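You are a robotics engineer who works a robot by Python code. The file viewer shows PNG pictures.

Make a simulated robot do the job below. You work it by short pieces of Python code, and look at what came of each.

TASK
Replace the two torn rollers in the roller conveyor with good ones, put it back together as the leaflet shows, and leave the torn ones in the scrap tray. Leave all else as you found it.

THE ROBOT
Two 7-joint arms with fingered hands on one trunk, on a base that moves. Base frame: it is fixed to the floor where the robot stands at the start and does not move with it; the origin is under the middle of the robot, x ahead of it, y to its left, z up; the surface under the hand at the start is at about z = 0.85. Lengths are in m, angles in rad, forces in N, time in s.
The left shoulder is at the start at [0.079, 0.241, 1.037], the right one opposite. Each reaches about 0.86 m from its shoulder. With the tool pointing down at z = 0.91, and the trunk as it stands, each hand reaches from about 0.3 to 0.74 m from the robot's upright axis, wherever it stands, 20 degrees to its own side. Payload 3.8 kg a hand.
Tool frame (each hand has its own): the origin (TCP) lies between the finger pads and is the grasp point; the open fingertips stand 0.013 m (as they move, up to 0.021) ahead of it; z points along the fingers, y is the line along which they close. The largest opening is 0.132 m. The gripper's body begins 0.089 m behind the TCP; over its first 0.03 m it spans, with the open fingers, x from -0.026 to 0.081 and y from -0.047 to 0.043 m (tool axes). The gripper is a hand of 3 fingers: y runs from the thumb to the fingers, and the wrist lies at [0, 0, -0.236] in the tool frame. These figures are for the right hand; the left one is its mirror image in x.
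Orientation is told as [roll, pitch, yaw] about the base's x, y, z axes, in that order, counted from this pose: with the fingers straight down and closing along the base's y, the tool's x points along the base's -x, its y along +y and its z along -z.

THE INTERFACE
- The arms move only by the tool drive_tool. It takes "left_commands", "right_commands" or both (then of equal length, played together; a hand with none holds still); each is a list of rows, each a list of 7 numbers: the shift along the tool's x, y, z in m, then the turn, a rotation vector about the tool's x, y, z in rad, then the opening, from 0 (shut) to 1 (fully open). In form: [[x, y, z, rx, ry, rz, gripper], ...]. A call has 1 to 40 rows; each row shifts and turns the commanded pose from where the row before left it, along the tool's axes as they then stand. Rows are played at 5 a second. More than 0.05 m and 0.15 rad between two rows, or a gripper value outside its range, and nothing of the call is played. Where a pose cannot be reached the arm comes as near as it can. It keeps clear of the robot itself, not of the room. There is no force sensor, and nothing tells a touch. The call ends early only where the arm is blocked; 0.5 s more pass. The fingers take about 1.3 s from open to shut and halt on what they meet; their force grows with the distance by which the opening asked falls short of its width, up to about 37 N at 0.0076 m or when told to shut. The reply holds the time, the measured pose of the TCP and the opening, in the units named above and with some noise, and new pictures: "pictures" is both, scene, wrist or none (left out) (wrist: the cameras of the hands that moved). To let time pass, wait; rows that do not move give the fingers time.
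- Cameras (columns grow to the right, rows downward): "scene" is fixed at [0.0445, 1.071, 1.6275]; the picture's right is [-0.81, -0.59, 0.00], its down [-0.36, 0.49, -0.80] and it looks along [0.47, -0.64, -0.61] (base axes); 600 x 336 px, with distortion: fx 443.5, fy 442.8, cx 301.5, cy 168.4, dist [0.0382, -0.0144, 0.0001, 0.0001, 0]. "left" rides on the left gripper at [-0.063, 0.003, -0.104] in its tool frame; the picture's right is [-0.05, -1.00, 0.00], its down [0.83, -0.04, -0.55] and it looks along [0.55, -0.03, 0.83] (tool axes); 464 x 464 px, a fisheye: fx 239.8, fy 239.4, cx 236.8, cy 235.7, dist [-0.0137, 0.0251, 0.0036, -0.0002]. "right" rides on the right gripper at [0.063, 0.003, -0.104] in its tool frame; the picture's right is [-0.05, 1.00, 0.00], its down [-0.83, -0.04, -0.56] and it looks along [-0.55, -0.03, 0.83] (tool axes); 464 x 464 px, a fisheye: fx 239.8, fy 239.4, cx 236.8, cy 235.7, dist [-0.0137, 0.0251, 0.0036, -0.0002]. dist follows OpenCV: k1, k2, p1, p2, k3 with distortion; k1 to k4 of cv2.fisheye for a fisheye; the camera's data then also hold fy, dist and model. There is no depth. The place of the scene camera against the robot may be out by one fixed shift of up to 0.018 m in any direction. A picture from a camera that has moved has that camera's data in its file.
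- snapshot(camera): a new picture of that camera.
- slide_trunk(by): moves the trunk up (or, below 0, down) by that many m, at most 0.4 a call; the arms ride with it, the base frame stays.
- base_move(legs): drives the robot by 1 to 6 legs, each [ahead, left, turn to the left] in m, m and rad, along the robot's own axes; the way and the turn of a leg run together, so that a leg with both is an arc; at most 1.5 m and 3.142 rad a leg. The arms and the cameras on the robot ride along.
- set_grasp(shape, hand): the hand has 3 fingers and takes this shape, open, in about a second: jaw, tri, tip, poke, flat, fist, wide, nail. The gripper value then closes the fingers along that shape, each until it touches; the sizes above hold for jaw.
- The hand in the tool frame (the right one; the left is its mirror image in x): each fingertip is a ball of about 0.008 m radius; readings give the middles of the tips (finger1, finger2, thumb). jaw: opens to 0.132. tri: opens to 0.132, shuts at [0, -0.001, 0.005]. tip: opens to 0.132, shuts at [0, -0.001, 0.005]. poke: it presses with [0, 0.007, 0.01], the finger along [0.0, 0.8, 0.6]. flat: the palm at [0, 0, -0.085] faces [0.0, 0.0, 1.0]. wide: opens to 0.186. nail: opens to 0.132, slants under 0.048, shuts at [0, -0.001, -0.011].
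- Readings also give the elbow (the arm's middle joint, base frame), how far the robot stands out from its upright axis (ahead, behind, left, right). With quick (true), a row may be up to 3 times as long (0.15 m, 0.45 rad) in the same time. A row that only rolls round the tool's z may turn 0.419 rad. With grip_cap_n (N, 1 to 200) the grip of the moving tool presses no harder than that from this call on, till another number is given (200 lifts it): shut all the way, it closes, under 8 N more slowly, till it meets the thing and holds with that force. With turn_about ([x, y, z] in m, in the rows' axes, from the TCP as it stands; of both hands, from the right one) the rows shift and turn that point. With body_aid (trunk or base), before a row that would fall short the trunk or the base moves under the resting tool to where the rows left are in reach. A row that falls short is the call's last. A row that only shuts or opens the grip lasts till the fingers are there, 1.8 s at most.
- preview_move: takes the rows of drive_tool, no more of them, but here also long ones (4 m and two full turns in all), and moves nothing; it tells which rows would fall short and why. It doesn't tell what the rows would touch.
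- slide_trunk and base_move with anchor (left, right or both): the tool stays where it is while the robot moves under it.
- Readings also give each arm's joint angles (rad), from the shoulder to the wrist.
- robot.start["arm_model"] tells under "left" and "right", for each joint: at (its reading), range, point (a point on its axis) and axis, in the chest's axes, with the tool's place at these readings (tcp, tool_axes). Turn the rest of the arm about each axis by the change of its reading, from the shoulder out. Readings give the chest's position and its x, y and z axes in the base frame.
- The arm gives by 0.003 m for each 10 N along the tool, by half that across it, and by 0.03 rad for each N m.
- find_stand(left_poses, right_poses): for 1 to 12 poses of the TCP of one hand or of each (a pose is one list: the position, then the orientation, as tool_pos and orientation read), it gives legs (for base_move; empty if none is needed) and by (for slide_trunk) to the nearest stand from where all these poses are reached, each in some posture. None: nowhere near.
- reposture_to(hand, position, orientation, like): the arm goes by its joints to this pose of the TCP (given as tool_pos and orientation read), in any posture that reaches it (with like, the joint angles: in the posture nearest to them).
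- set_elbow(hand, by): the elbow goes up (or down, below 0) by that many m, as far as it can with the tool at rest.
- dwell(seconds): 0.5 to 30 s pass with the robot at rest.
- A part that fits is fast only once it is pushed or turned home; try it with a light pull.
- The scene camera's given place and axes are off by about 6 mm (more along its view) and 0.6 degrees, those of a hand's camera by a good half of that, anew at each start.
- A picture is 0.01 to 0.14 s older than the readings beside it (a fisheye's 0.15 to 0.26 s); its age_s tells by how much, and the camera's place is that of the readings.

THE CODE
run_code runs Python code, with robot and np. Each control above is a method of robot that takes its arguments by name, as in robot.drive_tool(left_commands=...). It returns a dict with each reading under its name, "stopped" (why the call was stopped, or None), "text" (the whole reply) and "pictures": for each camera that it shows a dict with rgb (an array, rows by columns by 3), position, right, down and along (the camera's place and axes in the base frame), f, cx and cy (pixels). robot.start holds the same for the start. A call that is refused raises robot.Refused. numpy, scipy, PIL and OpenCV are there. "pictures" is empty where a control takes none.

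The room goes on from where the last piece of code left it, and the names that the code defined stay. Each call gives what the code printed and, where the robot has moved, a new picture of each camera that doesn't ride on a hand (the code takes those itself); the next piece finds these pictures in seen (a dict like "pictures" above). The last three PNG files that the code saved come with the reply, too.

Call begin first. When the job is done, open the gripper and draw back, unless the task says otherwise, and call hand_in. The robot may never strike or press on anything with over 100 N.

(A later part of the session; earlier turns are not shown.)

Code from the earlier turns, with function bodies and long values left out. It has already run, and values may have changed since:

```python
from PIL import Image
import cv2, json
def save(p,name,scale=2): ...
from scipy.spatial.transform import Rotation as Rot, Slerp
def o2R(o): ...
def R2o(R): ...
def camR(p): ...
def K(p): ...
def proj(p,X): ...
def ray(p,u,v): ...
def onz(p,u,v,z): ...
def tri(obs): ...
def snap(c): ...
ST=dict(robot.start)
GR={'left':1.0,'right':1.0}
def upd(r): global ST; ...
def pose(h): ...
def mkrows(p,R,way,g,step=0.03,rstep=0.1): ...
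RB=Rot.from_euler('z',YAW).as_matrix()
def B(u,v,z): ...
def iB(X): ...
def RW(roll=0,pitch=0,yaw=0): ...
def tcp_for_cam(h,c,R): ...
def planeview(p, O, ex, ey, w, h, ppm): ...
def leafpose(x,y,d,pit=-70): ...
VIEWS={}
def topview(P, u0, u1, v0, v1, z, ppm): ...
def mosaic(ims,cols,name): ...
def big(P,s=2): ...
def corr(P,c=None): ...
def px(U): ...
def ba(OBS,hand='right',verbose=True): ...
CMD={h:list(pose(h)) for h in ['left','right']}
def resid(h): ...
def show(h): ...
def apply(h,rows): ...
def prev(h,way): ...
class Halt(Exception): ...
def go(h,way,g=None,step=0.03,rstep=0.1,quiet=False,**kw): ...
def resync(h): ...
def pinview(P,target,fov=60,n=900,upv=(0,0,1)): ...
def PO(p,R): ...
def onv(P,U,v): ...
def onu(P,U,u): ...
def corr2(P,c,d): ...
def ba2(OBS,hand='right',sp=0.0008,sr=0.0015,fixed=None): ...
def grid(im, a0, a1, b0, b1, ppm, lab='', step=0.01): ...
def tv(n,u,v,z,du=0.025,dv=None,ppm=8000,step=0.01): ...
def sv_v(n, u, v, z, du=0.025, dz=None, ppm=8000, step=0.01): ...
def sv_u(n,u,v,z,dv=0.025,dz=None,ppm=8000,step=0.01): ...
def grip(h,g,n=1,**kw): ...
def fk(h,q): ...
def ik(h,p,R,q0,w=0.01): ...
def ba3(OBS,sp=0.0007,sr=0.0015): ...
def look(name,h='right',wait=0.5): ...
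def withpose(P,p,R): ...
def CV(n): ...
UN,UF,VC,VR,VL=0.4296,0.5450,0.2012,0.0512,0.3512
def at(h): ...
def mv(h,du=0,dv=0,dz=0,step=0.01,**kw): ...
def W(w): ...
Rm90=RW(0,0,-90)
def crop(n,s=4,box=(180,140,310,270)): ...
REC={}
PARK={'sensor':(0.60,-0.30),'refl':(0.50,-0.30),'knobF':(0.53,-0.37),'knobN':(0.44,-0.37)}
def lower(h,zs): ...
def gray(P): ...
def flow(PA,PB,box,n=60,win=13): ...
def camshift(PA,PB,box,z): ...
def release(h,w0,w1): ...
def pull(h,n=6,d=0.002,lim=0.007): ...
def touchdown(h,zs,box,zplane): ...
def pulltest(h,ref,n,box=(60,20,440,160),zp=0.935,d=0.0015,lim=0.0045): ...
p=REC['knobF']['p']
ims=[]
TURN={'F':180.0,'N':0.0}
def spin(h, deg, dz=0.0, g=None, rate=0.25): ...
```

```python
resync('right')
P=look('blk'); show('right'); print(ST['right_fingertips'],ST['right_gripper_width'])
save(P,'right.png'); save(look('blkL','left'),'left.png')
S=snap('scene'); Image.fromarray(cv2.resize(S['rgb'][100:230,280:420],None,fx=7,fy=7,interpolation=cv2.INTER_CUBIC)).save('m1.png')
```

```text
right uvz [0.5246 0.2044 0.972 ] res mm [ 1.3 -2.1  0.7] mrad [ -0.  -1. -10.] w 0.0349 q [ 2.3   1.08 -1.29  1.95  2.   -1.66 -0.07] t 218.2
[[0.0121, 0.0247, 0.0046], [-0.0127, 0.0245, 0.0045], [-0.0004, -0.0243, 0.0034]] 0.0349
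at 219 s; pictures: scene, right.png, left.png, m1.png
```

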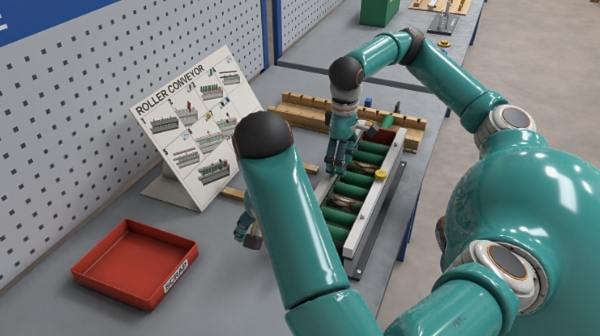

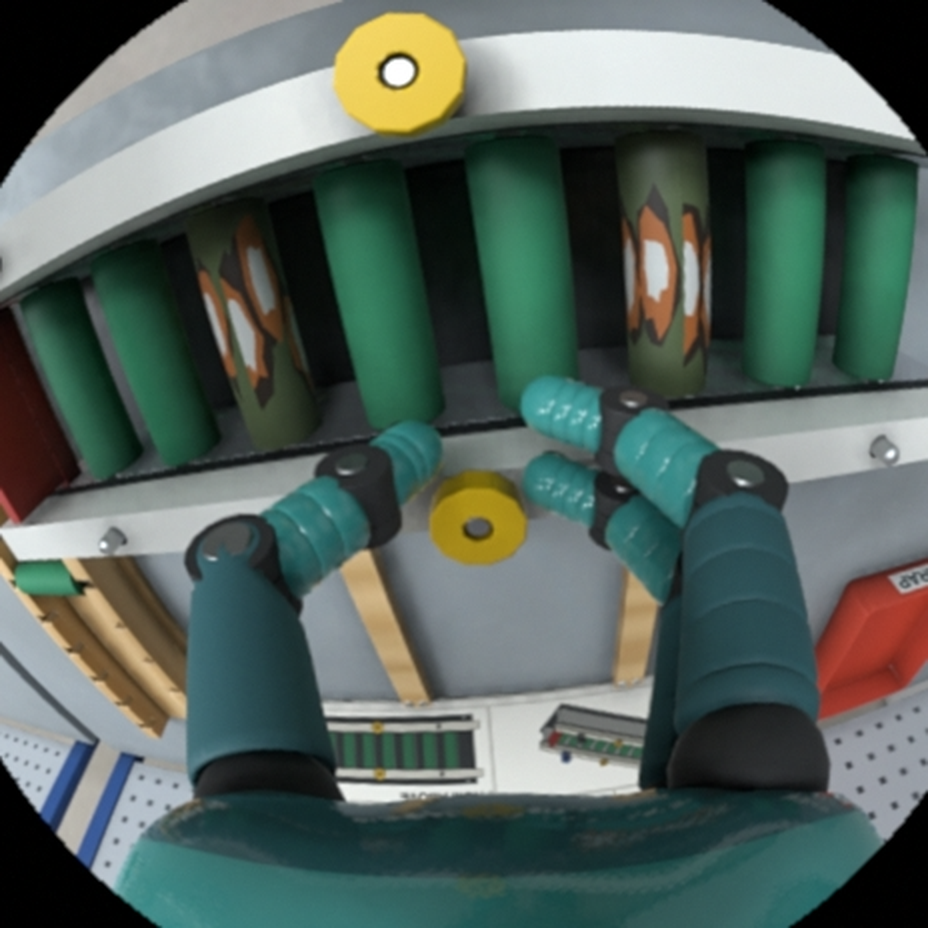

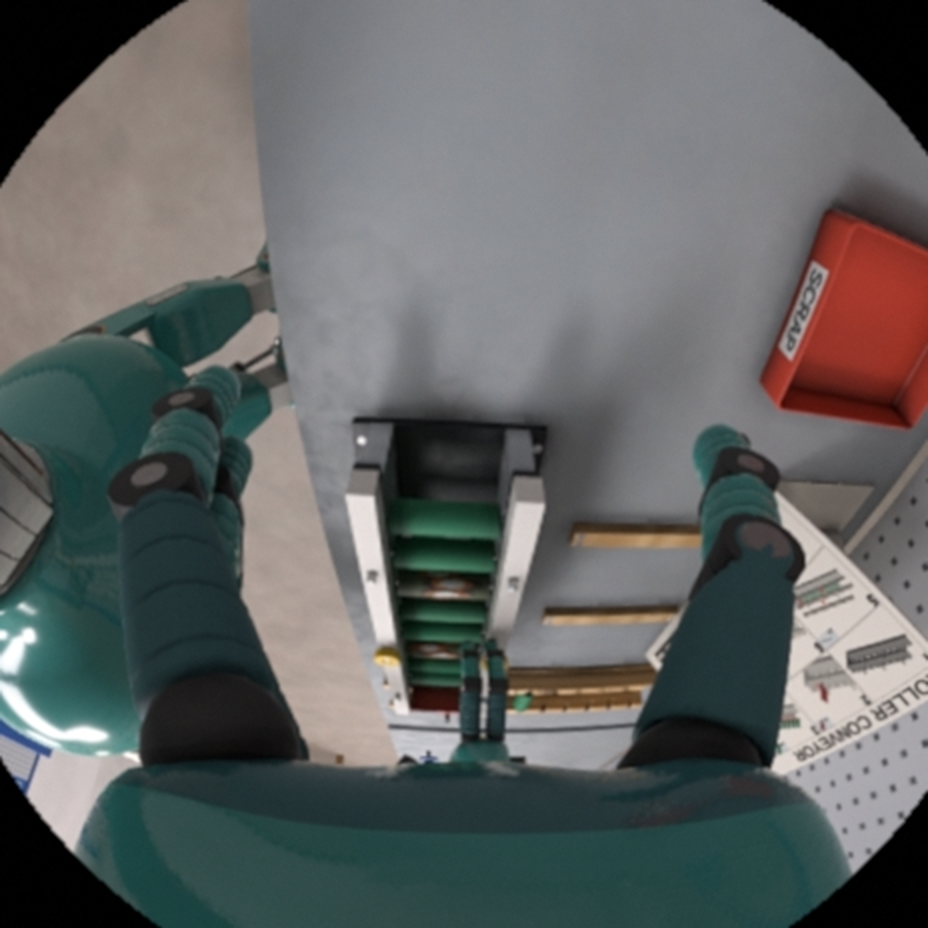

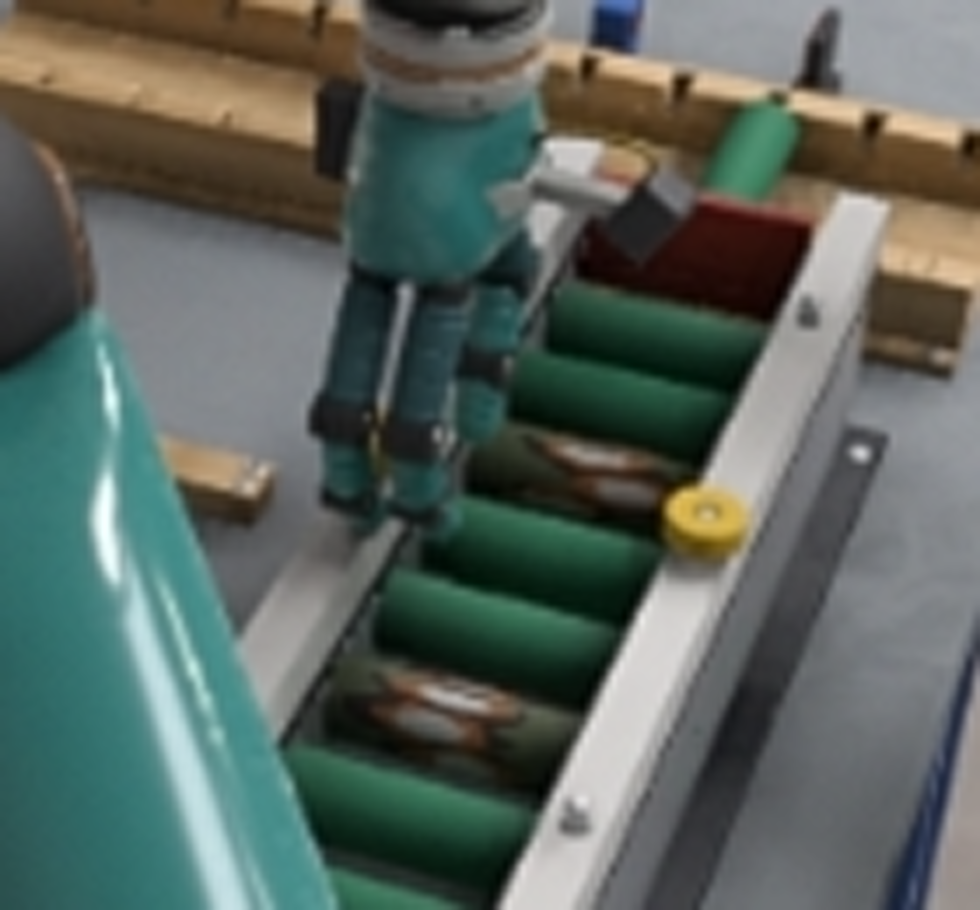

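```python
GR['right']=W(0.042)
mv('right',dz=0.045,step=0.008)
def anchor(h,p,R,like=None):
    q,e_=ik(h,p,R,np.array(like if like is not None else ST[h+'_joint angles']))
    r=upd(robot.reposture_to(hand=h,position=[float(x) for x in p],orientation=[float(x) for x in R2o(R)],like=[float(x) for x in q]))
    CMD[h]=[np.array(p),R]; show(h)
go('right',[(B(UF,VC,1.03),RW(0,0,-80))],rstep=0.12)
anchor('right',B(UF,VC,1.02),Rm90)
go('right',[(B(UF,VC,0.995),Rm90)],g=W(0.045),step=0.012); look('k1')
mosaic([tv(n,UF,VC,0.9727,0.03,ppm=10000) for n in ['k0*','k1*']],2,'m2.png')
print(camshift(VIEWS['k0'],VIEWS['k1'],(60,20,440,160),0.935)*1000)
```

```text
right uvz [0.5228 0.2064 1.0157] res mm [-0.6 -0.2 -0.6] mrad [-1.  1. -6.] w 0.0411 q [ 2.36  1.06 -1.25  1.87  2.06 -1.74 -0.09] t 220.6
right uvz [0.545  0.1992 1.0301] res mm [-0.  -2.   0.1] mrad [-2. -2. -2.] w 0.0411 q [ 2.51  1.09 -1.43  1.81  2.09 -1.67  1.12] t 223.4
right uvz [0.5432 0.2015 1.0205] res mm [-1.8  0.3  0.5] mrad [-2.  0. -2.] w 0.0411 q [ 2.48  1.09 -1.42  1.83  2.08 -1.66  1.3 ] t 224.3
right uvz [0.5449 0.2011 0.9947] res mm [-0.1 -0.1 -0.3] mrad [-4.  2. -0.] w 0.0443 q [ 2.44  1.09 -1.43  1.88  2.04 -1.62  1.32] t 225.2
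[-2.1135 -0.0147 -0.3474]
at 226 s; pictures: scene, m2.png
```

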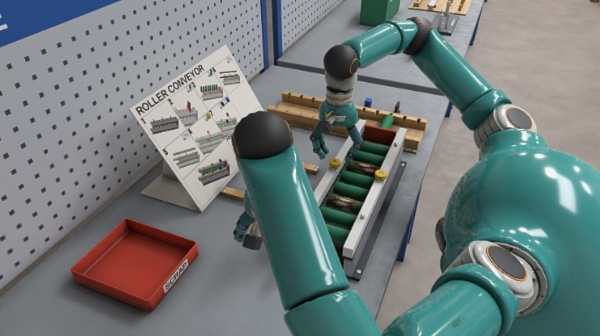

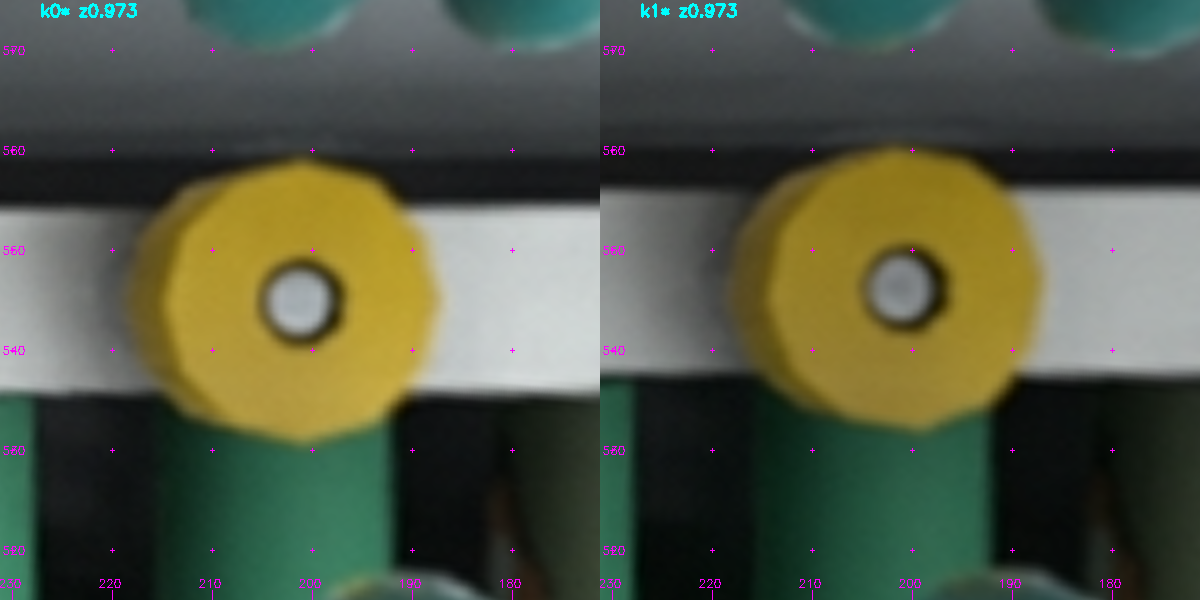

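```python
from scipy import ndimage as ndi
def knobfind(n,u,v,z,du=0.022,ppm=10000):
    im=topview(CV(n),u-du,u+du,v-du,v+du,z,ppm).astype(float)
    y=(im[...,0]+im[...,1])/2-im[...,2]; y=ndi.gaussian_filter(y,2)
    thr=0.55*np.percentile(y[y>30],60)
    m=y>thr; lab,k=ndi.label(m); m=lab==(1+np.argmax(ndi.sum(m,lab,range(1,k+1))))
    hole=ndi.binary_fill_holes(m)&~m; lab,k=ndi.label(hole)
    if k==0: return None
    hole=lab==(1+np.argmax(ndi.sum(hole,lab,range(1,k+1))))
    r,c=ndi.center_of_mass(hole)
    return np.array([u+du-(r+.5)/ppm,v+du-(c+.5)/ppm]),2*np.sqrt(hole.sum()/np.pi)/ppm
print(knobfind('k0*',UF,VC,0.9727),knobfind('k1*',UF,VC,0.9731))
def yawof(h): return np.degrees(R2o(RB.T@CMD[h][1])[2])
def over_knob(u,v,ztop,name='kh'):
    # hand hovers; returns the commanded u,v that centres the knob in the three tips
    look(name); c,d=knobfind(name+'*',u,v,ztop)
    yt=iB(CMD['right'][1][:,1])[:2]
    return c-0.0004*yt
mv('right',dz=0.005); spin('right',-75,rate=0.14)
c=over_knob(UF,VC,0.9731); print(c,yawof('right'))
go('right',[(B(*c,0.985),None),(B(*c,0.9748),None)],step=0.006); look('ka'); print(knobfind('ka*',UF,VC,0.9731))
grip('right',0,grip_cap_n=20); look('kb')
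ims=[crop('ka',5,(195,175,295,275)),crop('kb',5,(195,175,295,275))]
for i in range(3):
    spin('right',100,dz=0.0003,rate=0.14); look('tmp'); ims.append(crop('tmp',5,(195,175,295,275)))
TURN['F']+=300
mosaic(ims,3,'m1.png')
```

```text
(array([0.5447, 0.201 ]), np.float64(0.008194550237159603)) (array([0.5461, 0.2009]), np.float64(0.008123546368651039))
right uvz [0.5446 0.2017 1.0005] res mm [-0.4  0.5  0.5] mrad [-2.  2. -0.] w 0.0443 q [ 2.45  1.09 -1.42  1.87  2.05 -1.63  1.32] t 226.2
right uvz [0.5441 0.2024 1.0006] res mm [-0.9  1.2  0.6] mrad [-2. -1. -4.] w 0.0443 q [ 2.57  1.09 -1.6   1.87  2.1  -1.53  2.58] t 228.7
[0.5458 0.2015] -165.0
right uvz [0.5451 0.2011 0.9745] res mm [-0.7 -0.4 -0.3] mrad [ 0.  3. -1.] w 0.0443 q [ 2.53  1.09 -1.61  1.91  2.06 -1.48  2.6 ] t 230.5
(array([0.5454, 0.2015]), np.float64(0.008320218389396446))
right g 0 w 0.0205 tips [[11.9, 17.1, 5.1], [-11.9, 16.0, 5.2], [-0.6, -21.4, 3.8]]
right uvz [0.5456 0.1999 0.9755] res mm [-0.1 -1.6  0.4] mrad [-4. -5. -3.] w 0.0187 q [ 2.36  1.09 -1.39  1.91  1.98 -1.61  0.92] t 236.0
right uvz [0.5461 0.2015 0.9741] res mm [ 0.3  0.  -1.3] mrad [ 4. -1. -3.] w 0.0191 q [ 2.22  1.06 -1.19  1.9   1.92 -1.72 -0.79] t 239.4
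right uvz [0.5464 0.2021 0.9755] res mm [ 0.7  0.6 -0.2] mrad [4. 1. 1.] w 0.0191 q [ 2.11  1.02 -1.06  1.91  1.86 -1.8  -2.51] t 242.8
at 243 s; pictures: scene, m1.png
```

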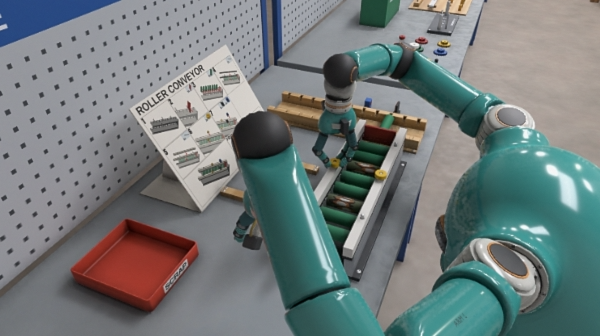

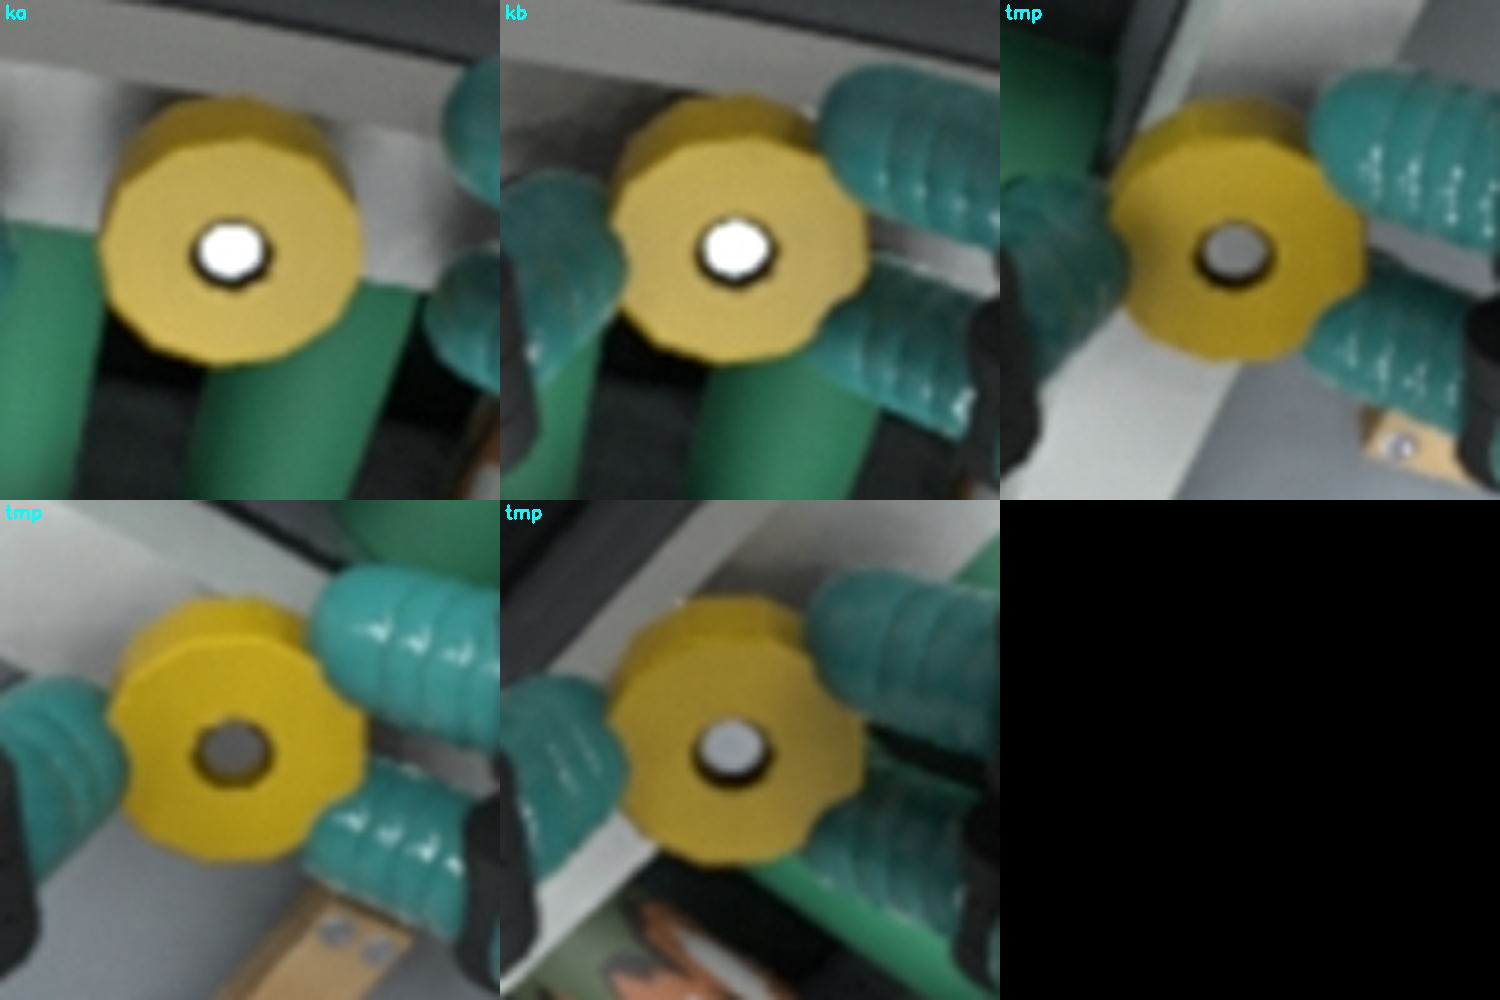

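```python
look('kc'); ims=[]
ok=pulltest('right','kc',3,box=(60,20,440,160),zp=0.935,d=0.0015,lim=0.002)
mosaic(ims,3,'m1.png')
```

```text
cmd +1.5 moved [-0.07 -0.05  0.11] lag 1.4 w 0.0192
cmd +3.0 moved [-0.18 -0.06  0.33] lag 2.7 w 0.0192
resists
at 245 s; pictures: scene, m1.png
```

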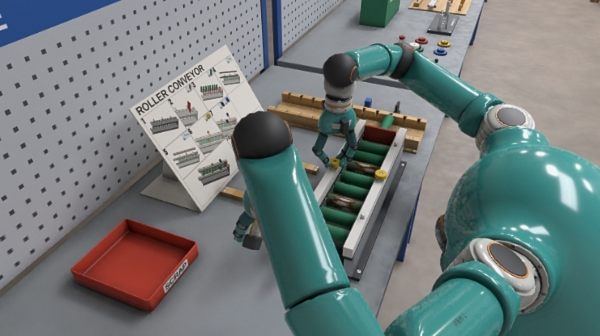

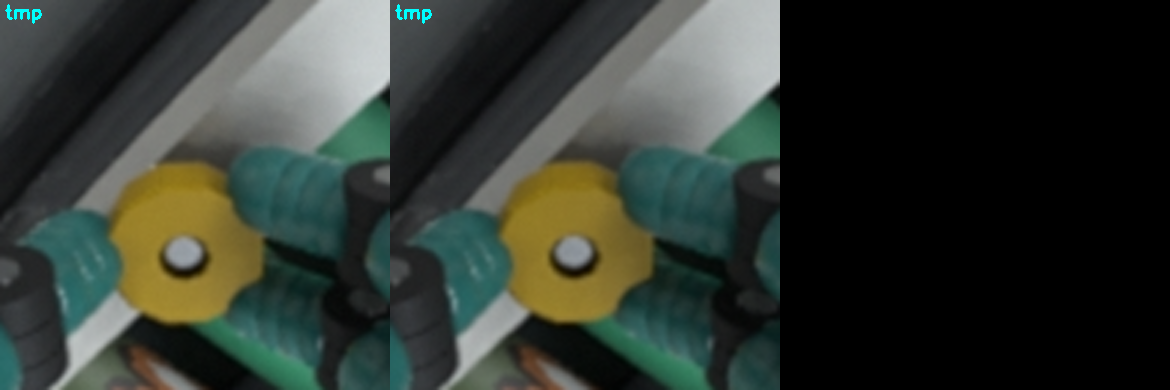

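```python
mv('right',dz=-0.003,step=0.003,quiet=True)
grip('right',W(0.045)); mv('right',dz=0.025,step=0.008)
wl=[(B(0.487,0.52,1.05),RW(0,40,90)),(B(0.487,0.45,1.02),RW(0,60,90)),(B(0.487,0.38,0.997),RW(0,60,90))]
prev('left',wl)
go('left',wl,step=0.02,rstep=0.1); look('ob0','left')
save(VIEWS['ob0'],'left.png')
mosaic([sv_v('ob0',UN,VC,0.97,0.025,ppm=12000),sv_v('ob0',UF,VC,0.97,0.025,ppm=12000)],2,'m1.png')
```

```text
right g 0.341 w 0.0445 tips [[11.6, 29.7, 5.2], [-12.3, 30.2, 5.0], [-0.3, -32.6, 3.8]]
right uvz [0.5468 0.2019 1.0007] res mm [1.  0.4 0. ] mrad [ 6. -1. -1.] w 0.0448 q [ 2.22  1.03 -1.1   1.86  1.93 -1.82 -2.53] t 248.4
every row is in reach
left uvz [0.4863 0.3819 0.999 ] res mm [-0.7  1.9  2. ] mrad [ 7. -4.  3.] w 0.1316 q [ 2.12  1.76 -1.48  2.32 -0.49  0.67  0.56] t 251.6
at 252 s; pictures: scene, left.png, m1.png
```

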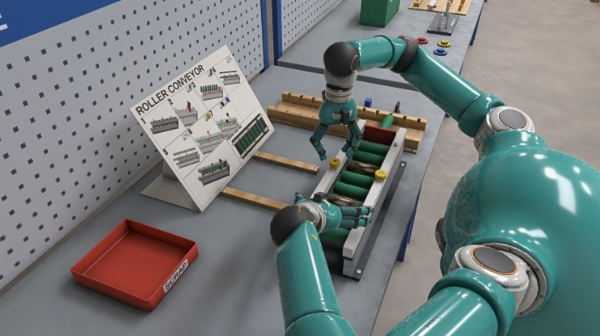

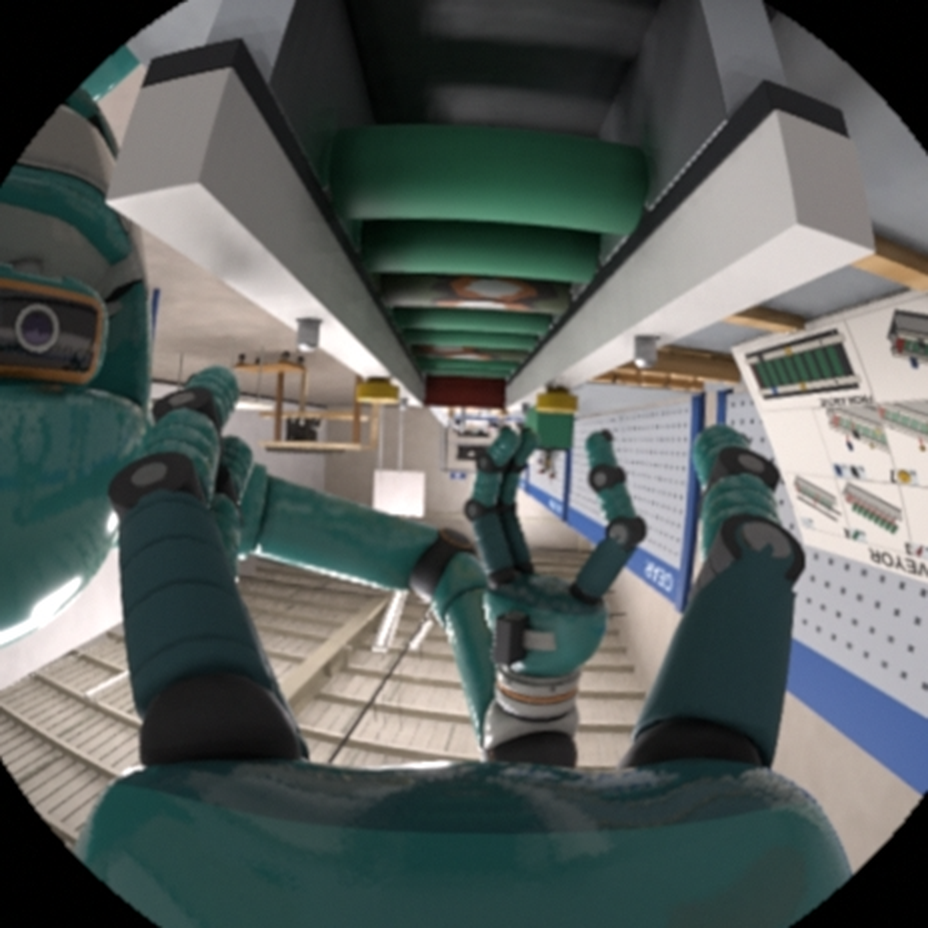

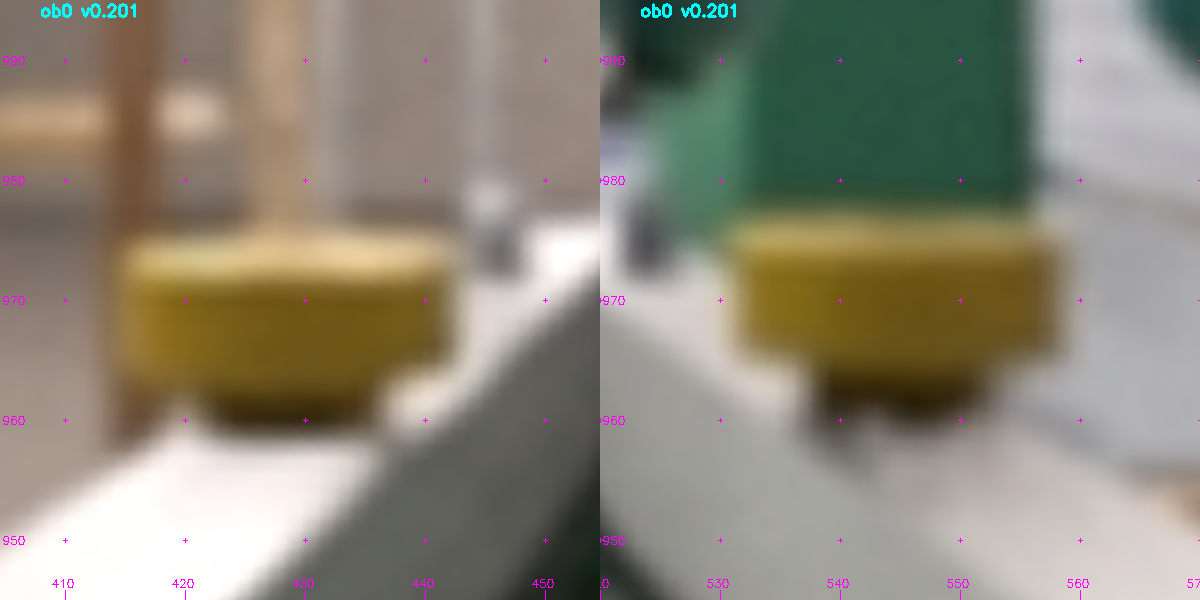

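```python
PITCH=0.00125
def ktop(k): return 0.9727+TURN[k]/360*PITCH
def stroke_off(k,u,deg=300,y0=-165):
    h='right'; zt=ktop(k)
    y=yawof(h)
    if abs(y-y0)>0.5: spin(h,y0-y,rate=0.2)
    c=over_knob(u,VC,zt); z=max(0.9745,zt+0.0003)
    assert np.linalg.norm(c-[u,VC])<0.005,c
    go(h,[(B(*c,z+0.01),None),(B(*c,z),None)],step=0.007,quiet=True); look('ka')
    f=knobfind('ka*',u,VC,zt); print('centre err mm',np.round((f[0]-c)*1000,1))
    grip(h,0,grip_cap_n=20); look('kb')
    spin(h,deg,dz=deg/360*PITCH,rate=0.14); TURN[k]+=deg
    look('kc'); ims.clear()
    free=pulltest(h,'kc',3,lim=0.002)
    print('turned',TURN[k],'free',free)
    if not free:
        go(h,[(VIEWS['kc']['cmd'][0],None)],step=0.003,quiet=True)
        grip(h,W(0.045)); mv(h,dz=0.025,step=0.008,quiet=True)
    return free
out=[]
for i in range(2):
    free=stroke_off('F',UF); look('ob','left')
    out+= [crop('kc',5,(195,175,295,275)),sv_v('ob',UF,VC,0.975,0.025,ppm=10000)]
    if free: break
mosaic(out,4,'m1.png')
```

```text
right uvz [0.5457 0.2012 1.0003] res mm [-0.  -0.3 -0.4] mrad [-1. -0. -3.] w 0.0448 q [ 2.68  1.09 -1.74  1.86  2.16 -1.47  2.53] t 257.8
centre err mm [ 1.2 -0.8]
right g 0 w 0.0196 tips [[11.9, 17.9, 4.5], [-11.4, 16.6, 5.7], [-0.3, -18.4, 3.6]]
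right uvz [0.5447 0.2031 0.9744] res mm [-0.2  0.6 -1.3] mrad [ 4. -6.  2.] w 0.0183 q [ 2.18  1.03 -1.11  1.9   1.89 -1.78 -2.51] t 270.1
cmd +1.5 moved [-0.08  0.    0.17] lag 1.3 w 0.0183
cmd +3.0 moved [-0.19  0.    0.33] lag 2.7 w 0.0182
resists
turned 780.0 free False
right g 0.341 w 0.0463 tips [[12.2, 29.2, 5.1], [-12.2, 29.9, 5.4], [-0.3, -31.2, 3.7]]
right uvz [0.5445 0.2024 0.9975] res mm [-0.4 -0.1 -3.2] mrad [ 4. -1. -3.] w 0.0461 q [ 2.68  1.09 -1.74  1.87  2.16 -1.46  2.54] t 281.4
centre err mm [-0.2 -1.2]
right g 0 w 0.02 tips [[12.2, 18.5, 5.0], [-12.8, 16.7, 6.0], [0.1, -19.4, 4.0]]
right uvz [0.5465 0.2044 0.9739] res mm [ 1.7  2.8 -2.9] mrad [ 1. -1. -3.] w 0.0192 q [ 2.18  1.03 -1.12  1.9   1.9  -1.77 -2.51] t 293.9
cmd +1.5 moved [ 0.08 -0.1  -0.03] lag 1.5 w 0.0192
cmd +3.0 moved [-0.18 -0.08  0.25] lag 2.7 w 0.0192
resists
turned 1080.0 free False
right g 0.341 w 0.0464 tips [[12.0, 30.1, 5.1], [-12.0, 30.4, 4.5], [-0.3, -32.0, 3.7]]
at 299 s; pictures: scene, m1.png
```

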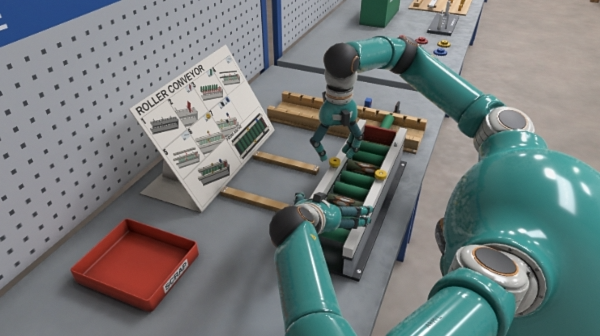

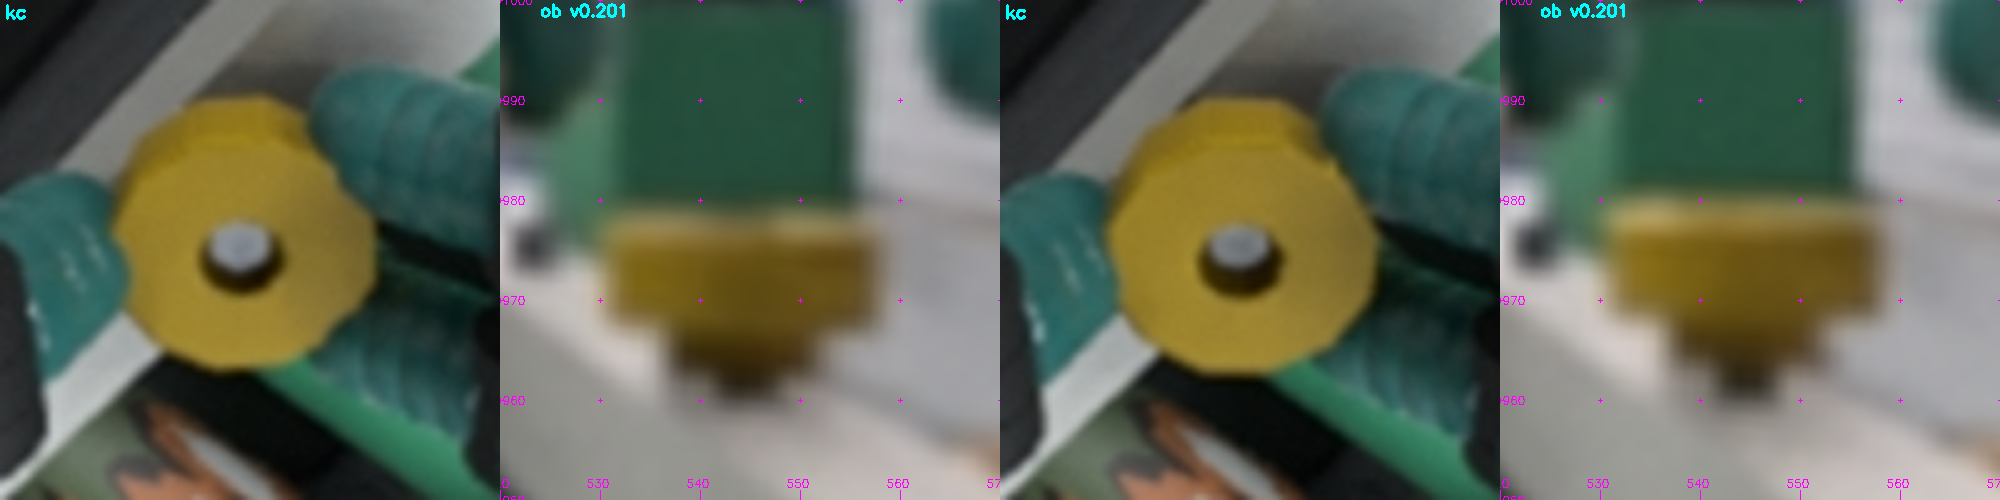

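```python
PITCH=0.0015
def over_knob(u,v,ztop,name='kh'):
    look(name,wait=1.2); c,d=knobfind(name+'*',u,v,ztop)
    yt=iB(CMD['right'][1][:,1])[:2]
    return c-0.0004*yt
out=[]
for i in range(3):
    free=stroke_off('F',UF); look('ob','left')
    out+= [crop('kc',4,(195,175,295,275)),sv_v('ob',UF,VC,0.975,0.025,ppm=8000)]
    if free: break
mosaic(out,4,'m1.png')
```

```text
right uvz [0.5427 0.2015 0.9982] res mm [-2.2 -0.1 -3.6] mrad [  3.   1. -13.] w 0.0465 q [ 2.68  1.09 -1.74  1.87  2.16 -1.47  2.54] t 305.2
centre err mm [-1.4 -0.7]
right g 0 w 0.0175 tips [[11.8, 16.9, 4.4], [-11.6, 15.7, 5.1], [-0.2, -18.7, 3.8]]
right uvz [0.547  0.2024 0.9741] res mm [ 1.2  0.5 -4.6] mrad [ 1. -1. -8.] w 0.0175 q [ 2.14  1.03 -1.09  1.9   1.88 -1.79 -2.5 ] t 318.7
cmd +1.5 moved [-0.18 -0.01  0.25] lag 1.2 w 0.0175
cmd +3.0 moved [-0.26 -0.03  0.41] lag 2.6 w 0.0175
resists
turned 1380.0 free False
right g 0.341 w 0.0452 tips [[12.4, 29.5, 5.3], [-12.1, 30.2, 4.9], [-0.5, -32.2, 4.2]]
right uvz [0.5462 0.2003 0.9986] res mm [ 0.4 -1.7 -5.1] mrad [ -1.   2. -10.] w 0.0448 q [ 2.69  1.09 -1.74  1.86  2.17 -1.46  2.53] t 330.0
centre err mm [-0.2 -0.5]
right g 0 w 0.0202 tips [[11.9, 17.7, 4.9], [-12.1, 15.5, 4.8], [-0.7, -19.3, 3.4]]
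right uvz [0.5461 0.2022 0.9735] res mm [ 2.3  0.1 -6.5] mrad [  8.  -4. -11.] w 0.0201 q [ 2.17  1.04 -1.11  1.9   1.89 -1.78 -2.5 ] t 343.9
cmd +1.5 moved [-0.5   0.23  0.98] lag 0.5 w 0.0201
cmd +3.0 moved [-0.65 -0.02  2.52] lag 0.5 w 0.0201
cmd +4.5 moved [-0.87  0.06  3.94] lag 0.6 w 0.0201
turned 1680.0 free True
at 348 s; pictures: scene, m1.png
```

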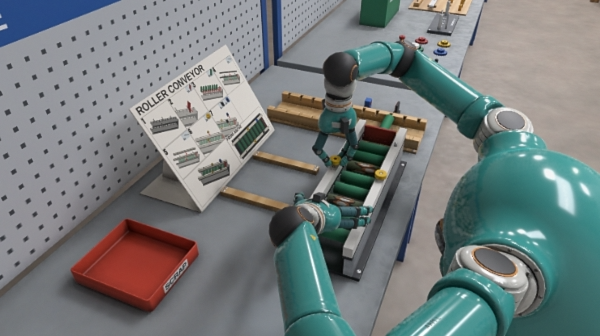

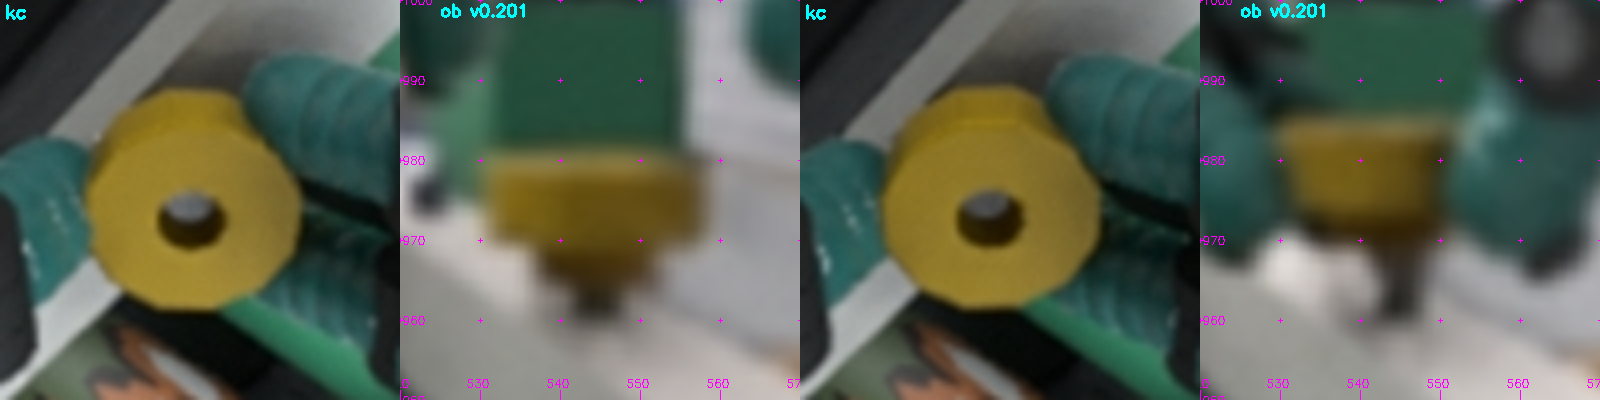

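```python
def mkrows(p,R,way,g,step=0.03,rstep=0.1):
    # rows rounded here, the rounding error carried on, so that the tracked pose stays exact
    rows=[]; pa,Ra=p.copy(),R.copy()
    for w in way:
        p1=np.array(w[0],float); R1=R if w[1] is None else w[1]
        rv=Rot.from_matrix(R.T@R1).as_rotvec()
        n=max(1,int(np.ceil(max(np.linalg.norm(p1-p)/step,np.linalg.norm(rv)/rstep)-1e-2)))
        for i in range(1,n+1):
            pt=p+(p1-p)*i/n; Rt=R@Rot.from_rotvec(rv*i/n).as_matrix()
            d=np.round(Ra.T@(pt-pa),4); r=np.round(Rot.from_matrix(Ra.T@Rt).as_rotvec(),3)
            rows.append([float(x) for x in list(d)+list(r)+[g]])
            pa=pa+Ra@d; Ra=Ra@Rot.from_rotvec(r).as_matrix()
        p,R=p1,R1
    return rows
def spin(h,deg,dz=0.0,g=None,rate=0.14,**kw):
    p,R=CMD[h]; n=int(np.ceil(abs(deg)/90))
    way=[(p+np.array([0,0,dz*i/n]),Rot.from_euler('z',np.radians(deg*i/n)).as_matrix()@R) for i in range(1,n+1)]
    go(h,way,g=g,rstep=min(rate,0.14),**kw)
mv('right',dz=-0.0045,step=0.002); look('kd')
release('right',0.02,0.045); mv('right',dz=0.03,step=0.008); look('ob','left')
spin('right',-225)
anchor('right',B(UF,VC,1.02),Rm90)
go('right',[(B(UF,VC,1.002),Rm90)],step=0.01); look('k2',wait=1)
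print(knobfind('k2*',UF,VC,0.9787))
mosaic([sv_v('ob',UF,VC,0.975,0.025,ppm=12000),tv('k2*',UF,VC,0.9787,0.025,ppm=12000)],2,'m1.png')
```

```text
right uvz [0.5446 0.2023 0.9745] res mm [ 0.8  0.1 -5.5] mrad [ 6.  1. -6.] w 0.0201 q [ 2.17  1.04 -1.1   1.9   1.9  -1.78 -2.5 ] t 349.1
w 0.045
right uvz [0.5447 0.2012 1.0049] res mm [ 0.8 -0.9 -5.1] mrad [  2.   4. -11.] w 0.0453 q [ 2.22  1.03 -1.08  1.85  1.94 -1.84 -2.51] t 353.1
right uvz [0.5436 0.202  1.0039] res mm [-0.2 -0.2 -6.1] mrad [ -3.   6. -16.] w 0.0453 q [ 2.6   1.1  -1.6   1.86  2.12 -1.55  1.28] t 360.0
right uvz [0.5451 0.2003 1.0202] res mm [ 0.1 -0.9  0.2] mrad [ 2. -2.  1.] w 0.0453 q [ 2.58  1.1  -1.54  1.83  2.12 -1.6   1.27] t 361.3
right uvz [0.5445 0.2026 1.0013] res mm [-0.5  1.4 -0.7] mrad [ 2. -2.  1.] w 0.0453 q [ 2.55  1.1  -1.55  1.87  2.09 -1.57  1.28] t 362.0
(array([0.5455, 0.2007]), np.float64(0.007795622070765701))
at 363 s; pictures: scene, m1.png
```

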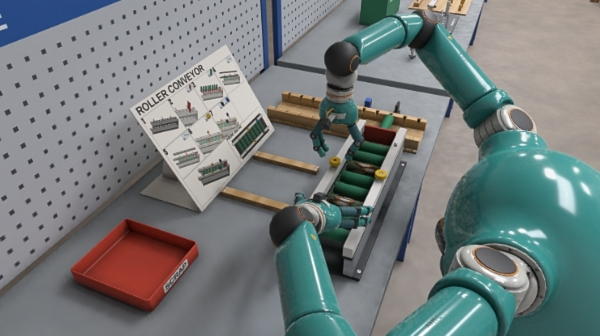

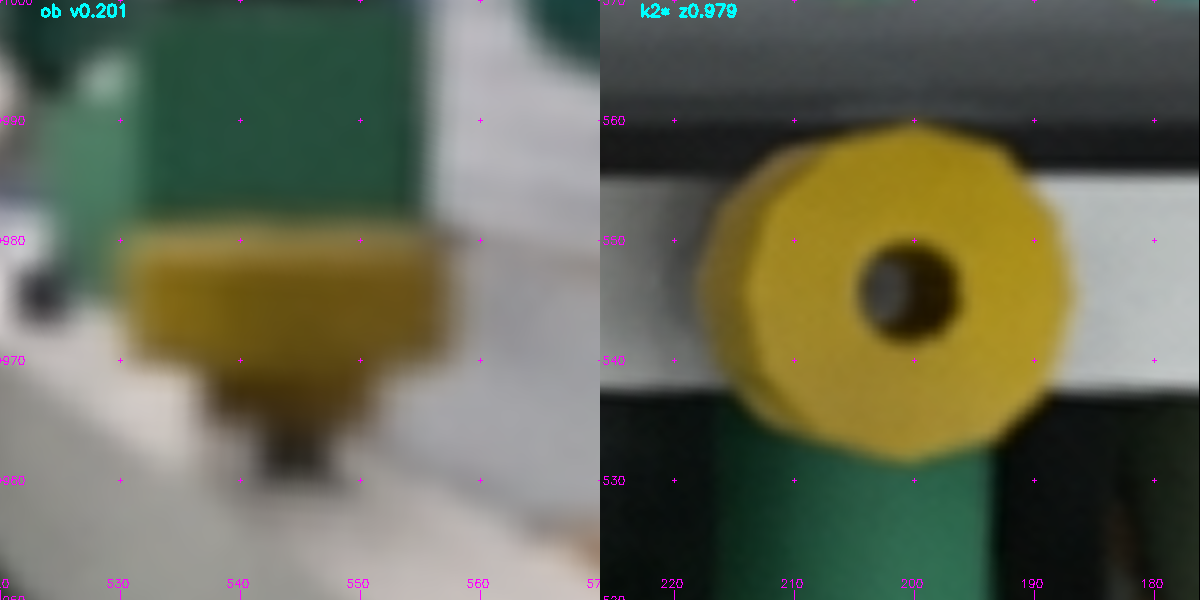

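```python
c=knobfind('k2*',UF,VC,0.9797)[0]; print(c)
REC['knobF']=dict(p=(c[0]-0.0004,c[1],0.9803),R=Rm90)
p=REC['knobF']['p']
go('right',[(B(*p),Rm90)],step=0.007); look('knobF_open')
grip('right',0,grip_cap_n=15); look('knobF_closed'); ims.clear()
free=pulltest('right','knobF_closed',3,lim=0.002)
if free:
    go('right',[(B(p[0],p[1],p[2]+0.012),Rm90)],step=0.003); look('knobF_up12'); look('ob12','left')
    go('right',[(B(p[0],p[1],p[2]+0.04),Rm90)],step=0.008); look('knobF_up40'); look('ob40','left')
    mosaic([crop(n) for n in ['knobF_closed','knobF_up12','knobF_up40']],3,'m1.png')
    mosaic([sv_v(n,UF,VC,0.985,0.04,ppm=8000) for n in ['ob12','ob40']],2,'m2.png')
```

```text
[0.5455 0.2012]
right uvz [0.5442 0.2001 0.9798] res mm [-0.9 -1.1 -0.5] mrad [ 2. -2.  1.] w 0.0453 q [ 2.52  1.1  -1.56  1.9   2.06 -1.53  1.3 ] t 364.2
right g 0 w 0.0197 tips [[11.6, 17.1, 4.7], [-11.5, 18.0, 5.9], [1.0, -19.3, 4.3]]
cmd +1.5 moved [ 0.01 -0.04  1.06] lag 0.4 w 0.0192
cmd +3.0 moved [0.33 0.2  2.37] lag 0.6 w 0.0191
cmd +4.5 moved [0.28 0.24 3.43] lag 1.1 w 0.0191
right uvz [0.5465 0.2018 0.9928] res mm [1.4 0.6 0.5] mrad [ 2. -2.  1.] w 0.0191 q [ 2.53  1.1  -1.54  1.88  2.08 -1.56  1.29] t 370.5
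right uvz [0.5443 0.2014 1.0213] res mm [-0.8  0.2  1. ] mrad [ 2. -2.  1.] w 0.0187 q [ 2.56  1.1  -1.51  1.83  2.12 -1.62  1.27] t 372.6
at 374 s; pictures: scene, m1.png, m2.png
```

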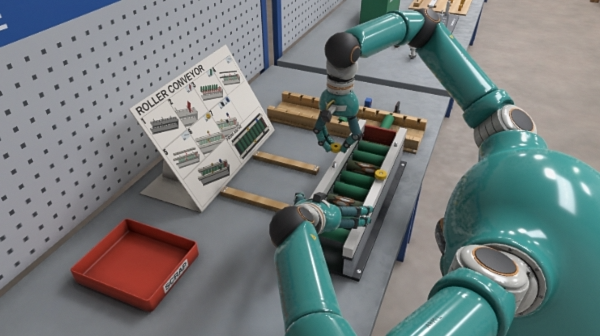

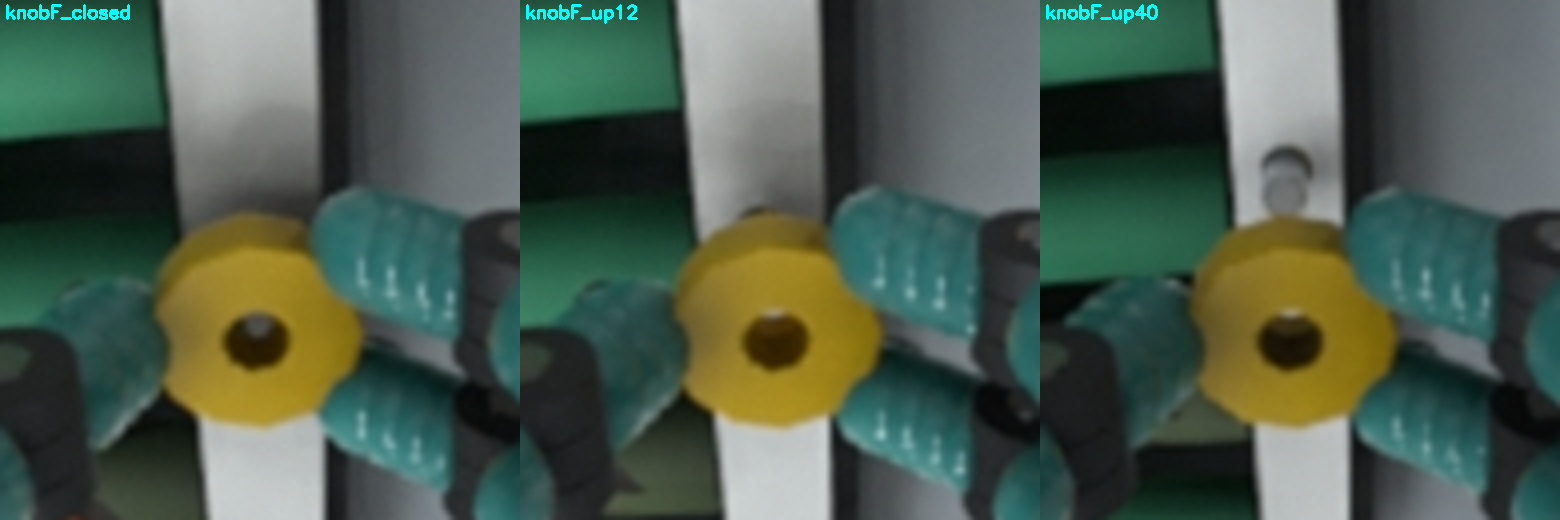

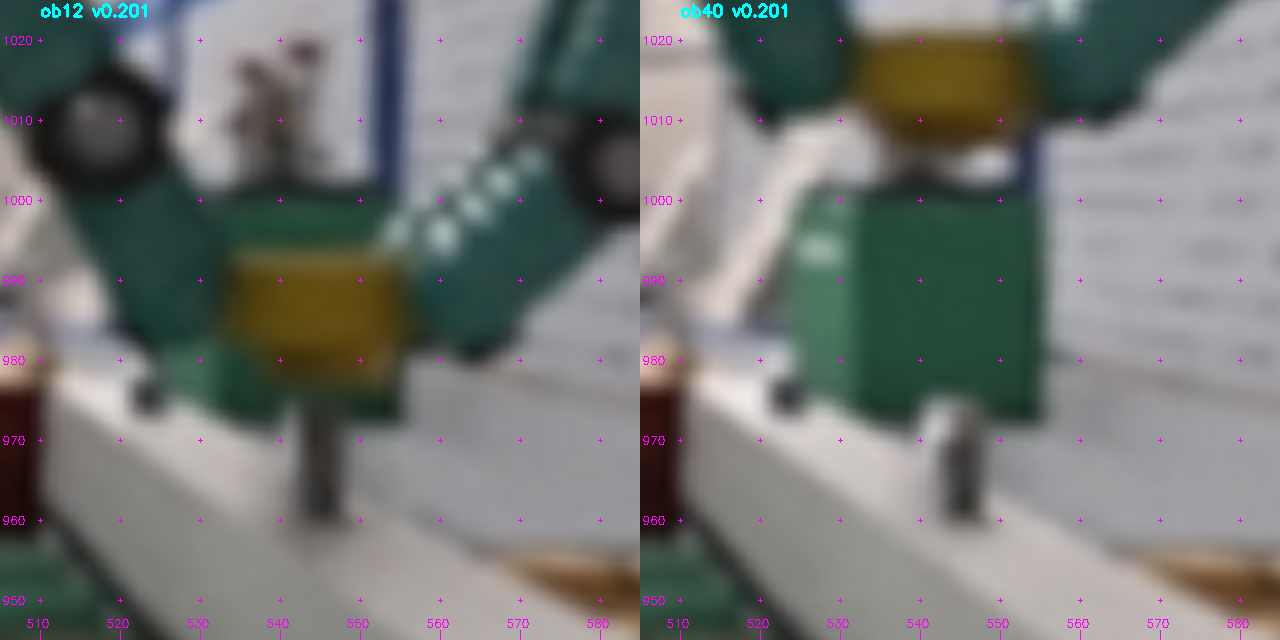

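```python
u,v=PARK['knobF']
go('right',[(B(0.545,0.15,1.03),Rm90),(B(0.53,-0.15,1.02),Rm90),(B(u,v,0.96),Rm90),(B(u,v,0.89),Rm90)],step=0.03)
go('right',[(B(u,v,0.870),Rm90)],step=0.006); look('tmp',wait=1); save(VIEWS['tmp'],'right.png')
zc=touchdown('right',[0.868,0.8665,0.865,0.8635,0.862,0.8605],(40,5,440,130),0.885)
```

```text
right uvz [ 0.5308 -0.3704  0.8904] res mm [ 0.8 -0.4  0.4] mrad [ 2. -1.  1.] w 0.0178 q [ 1.96  1.9  -1.63  1.15  1.89 -1.52 -0.34] t 379.0
right uvz [ 0.5295 -0.3678  0.8688] res mm [-0.5  2.2 -1.2] mrad [ 2. -2.  1.] w 0.0178 q [ 1.92  1.9  -1.65  1.18  1.92 -1.45 -0.33] t 380.2
cmd 0.8680 moved [-0.16 -0.07 -1.7 ] lag 0.30
cmd 0.8665 moved [-0.18 -0.19 -2.84] lag 0.66
cmd 0.8650 moved [-0.19 -0.17 -3.55] lag 1.45
contact at 0.8664525440297631
at 385 s; pictures: scene, right.png
```

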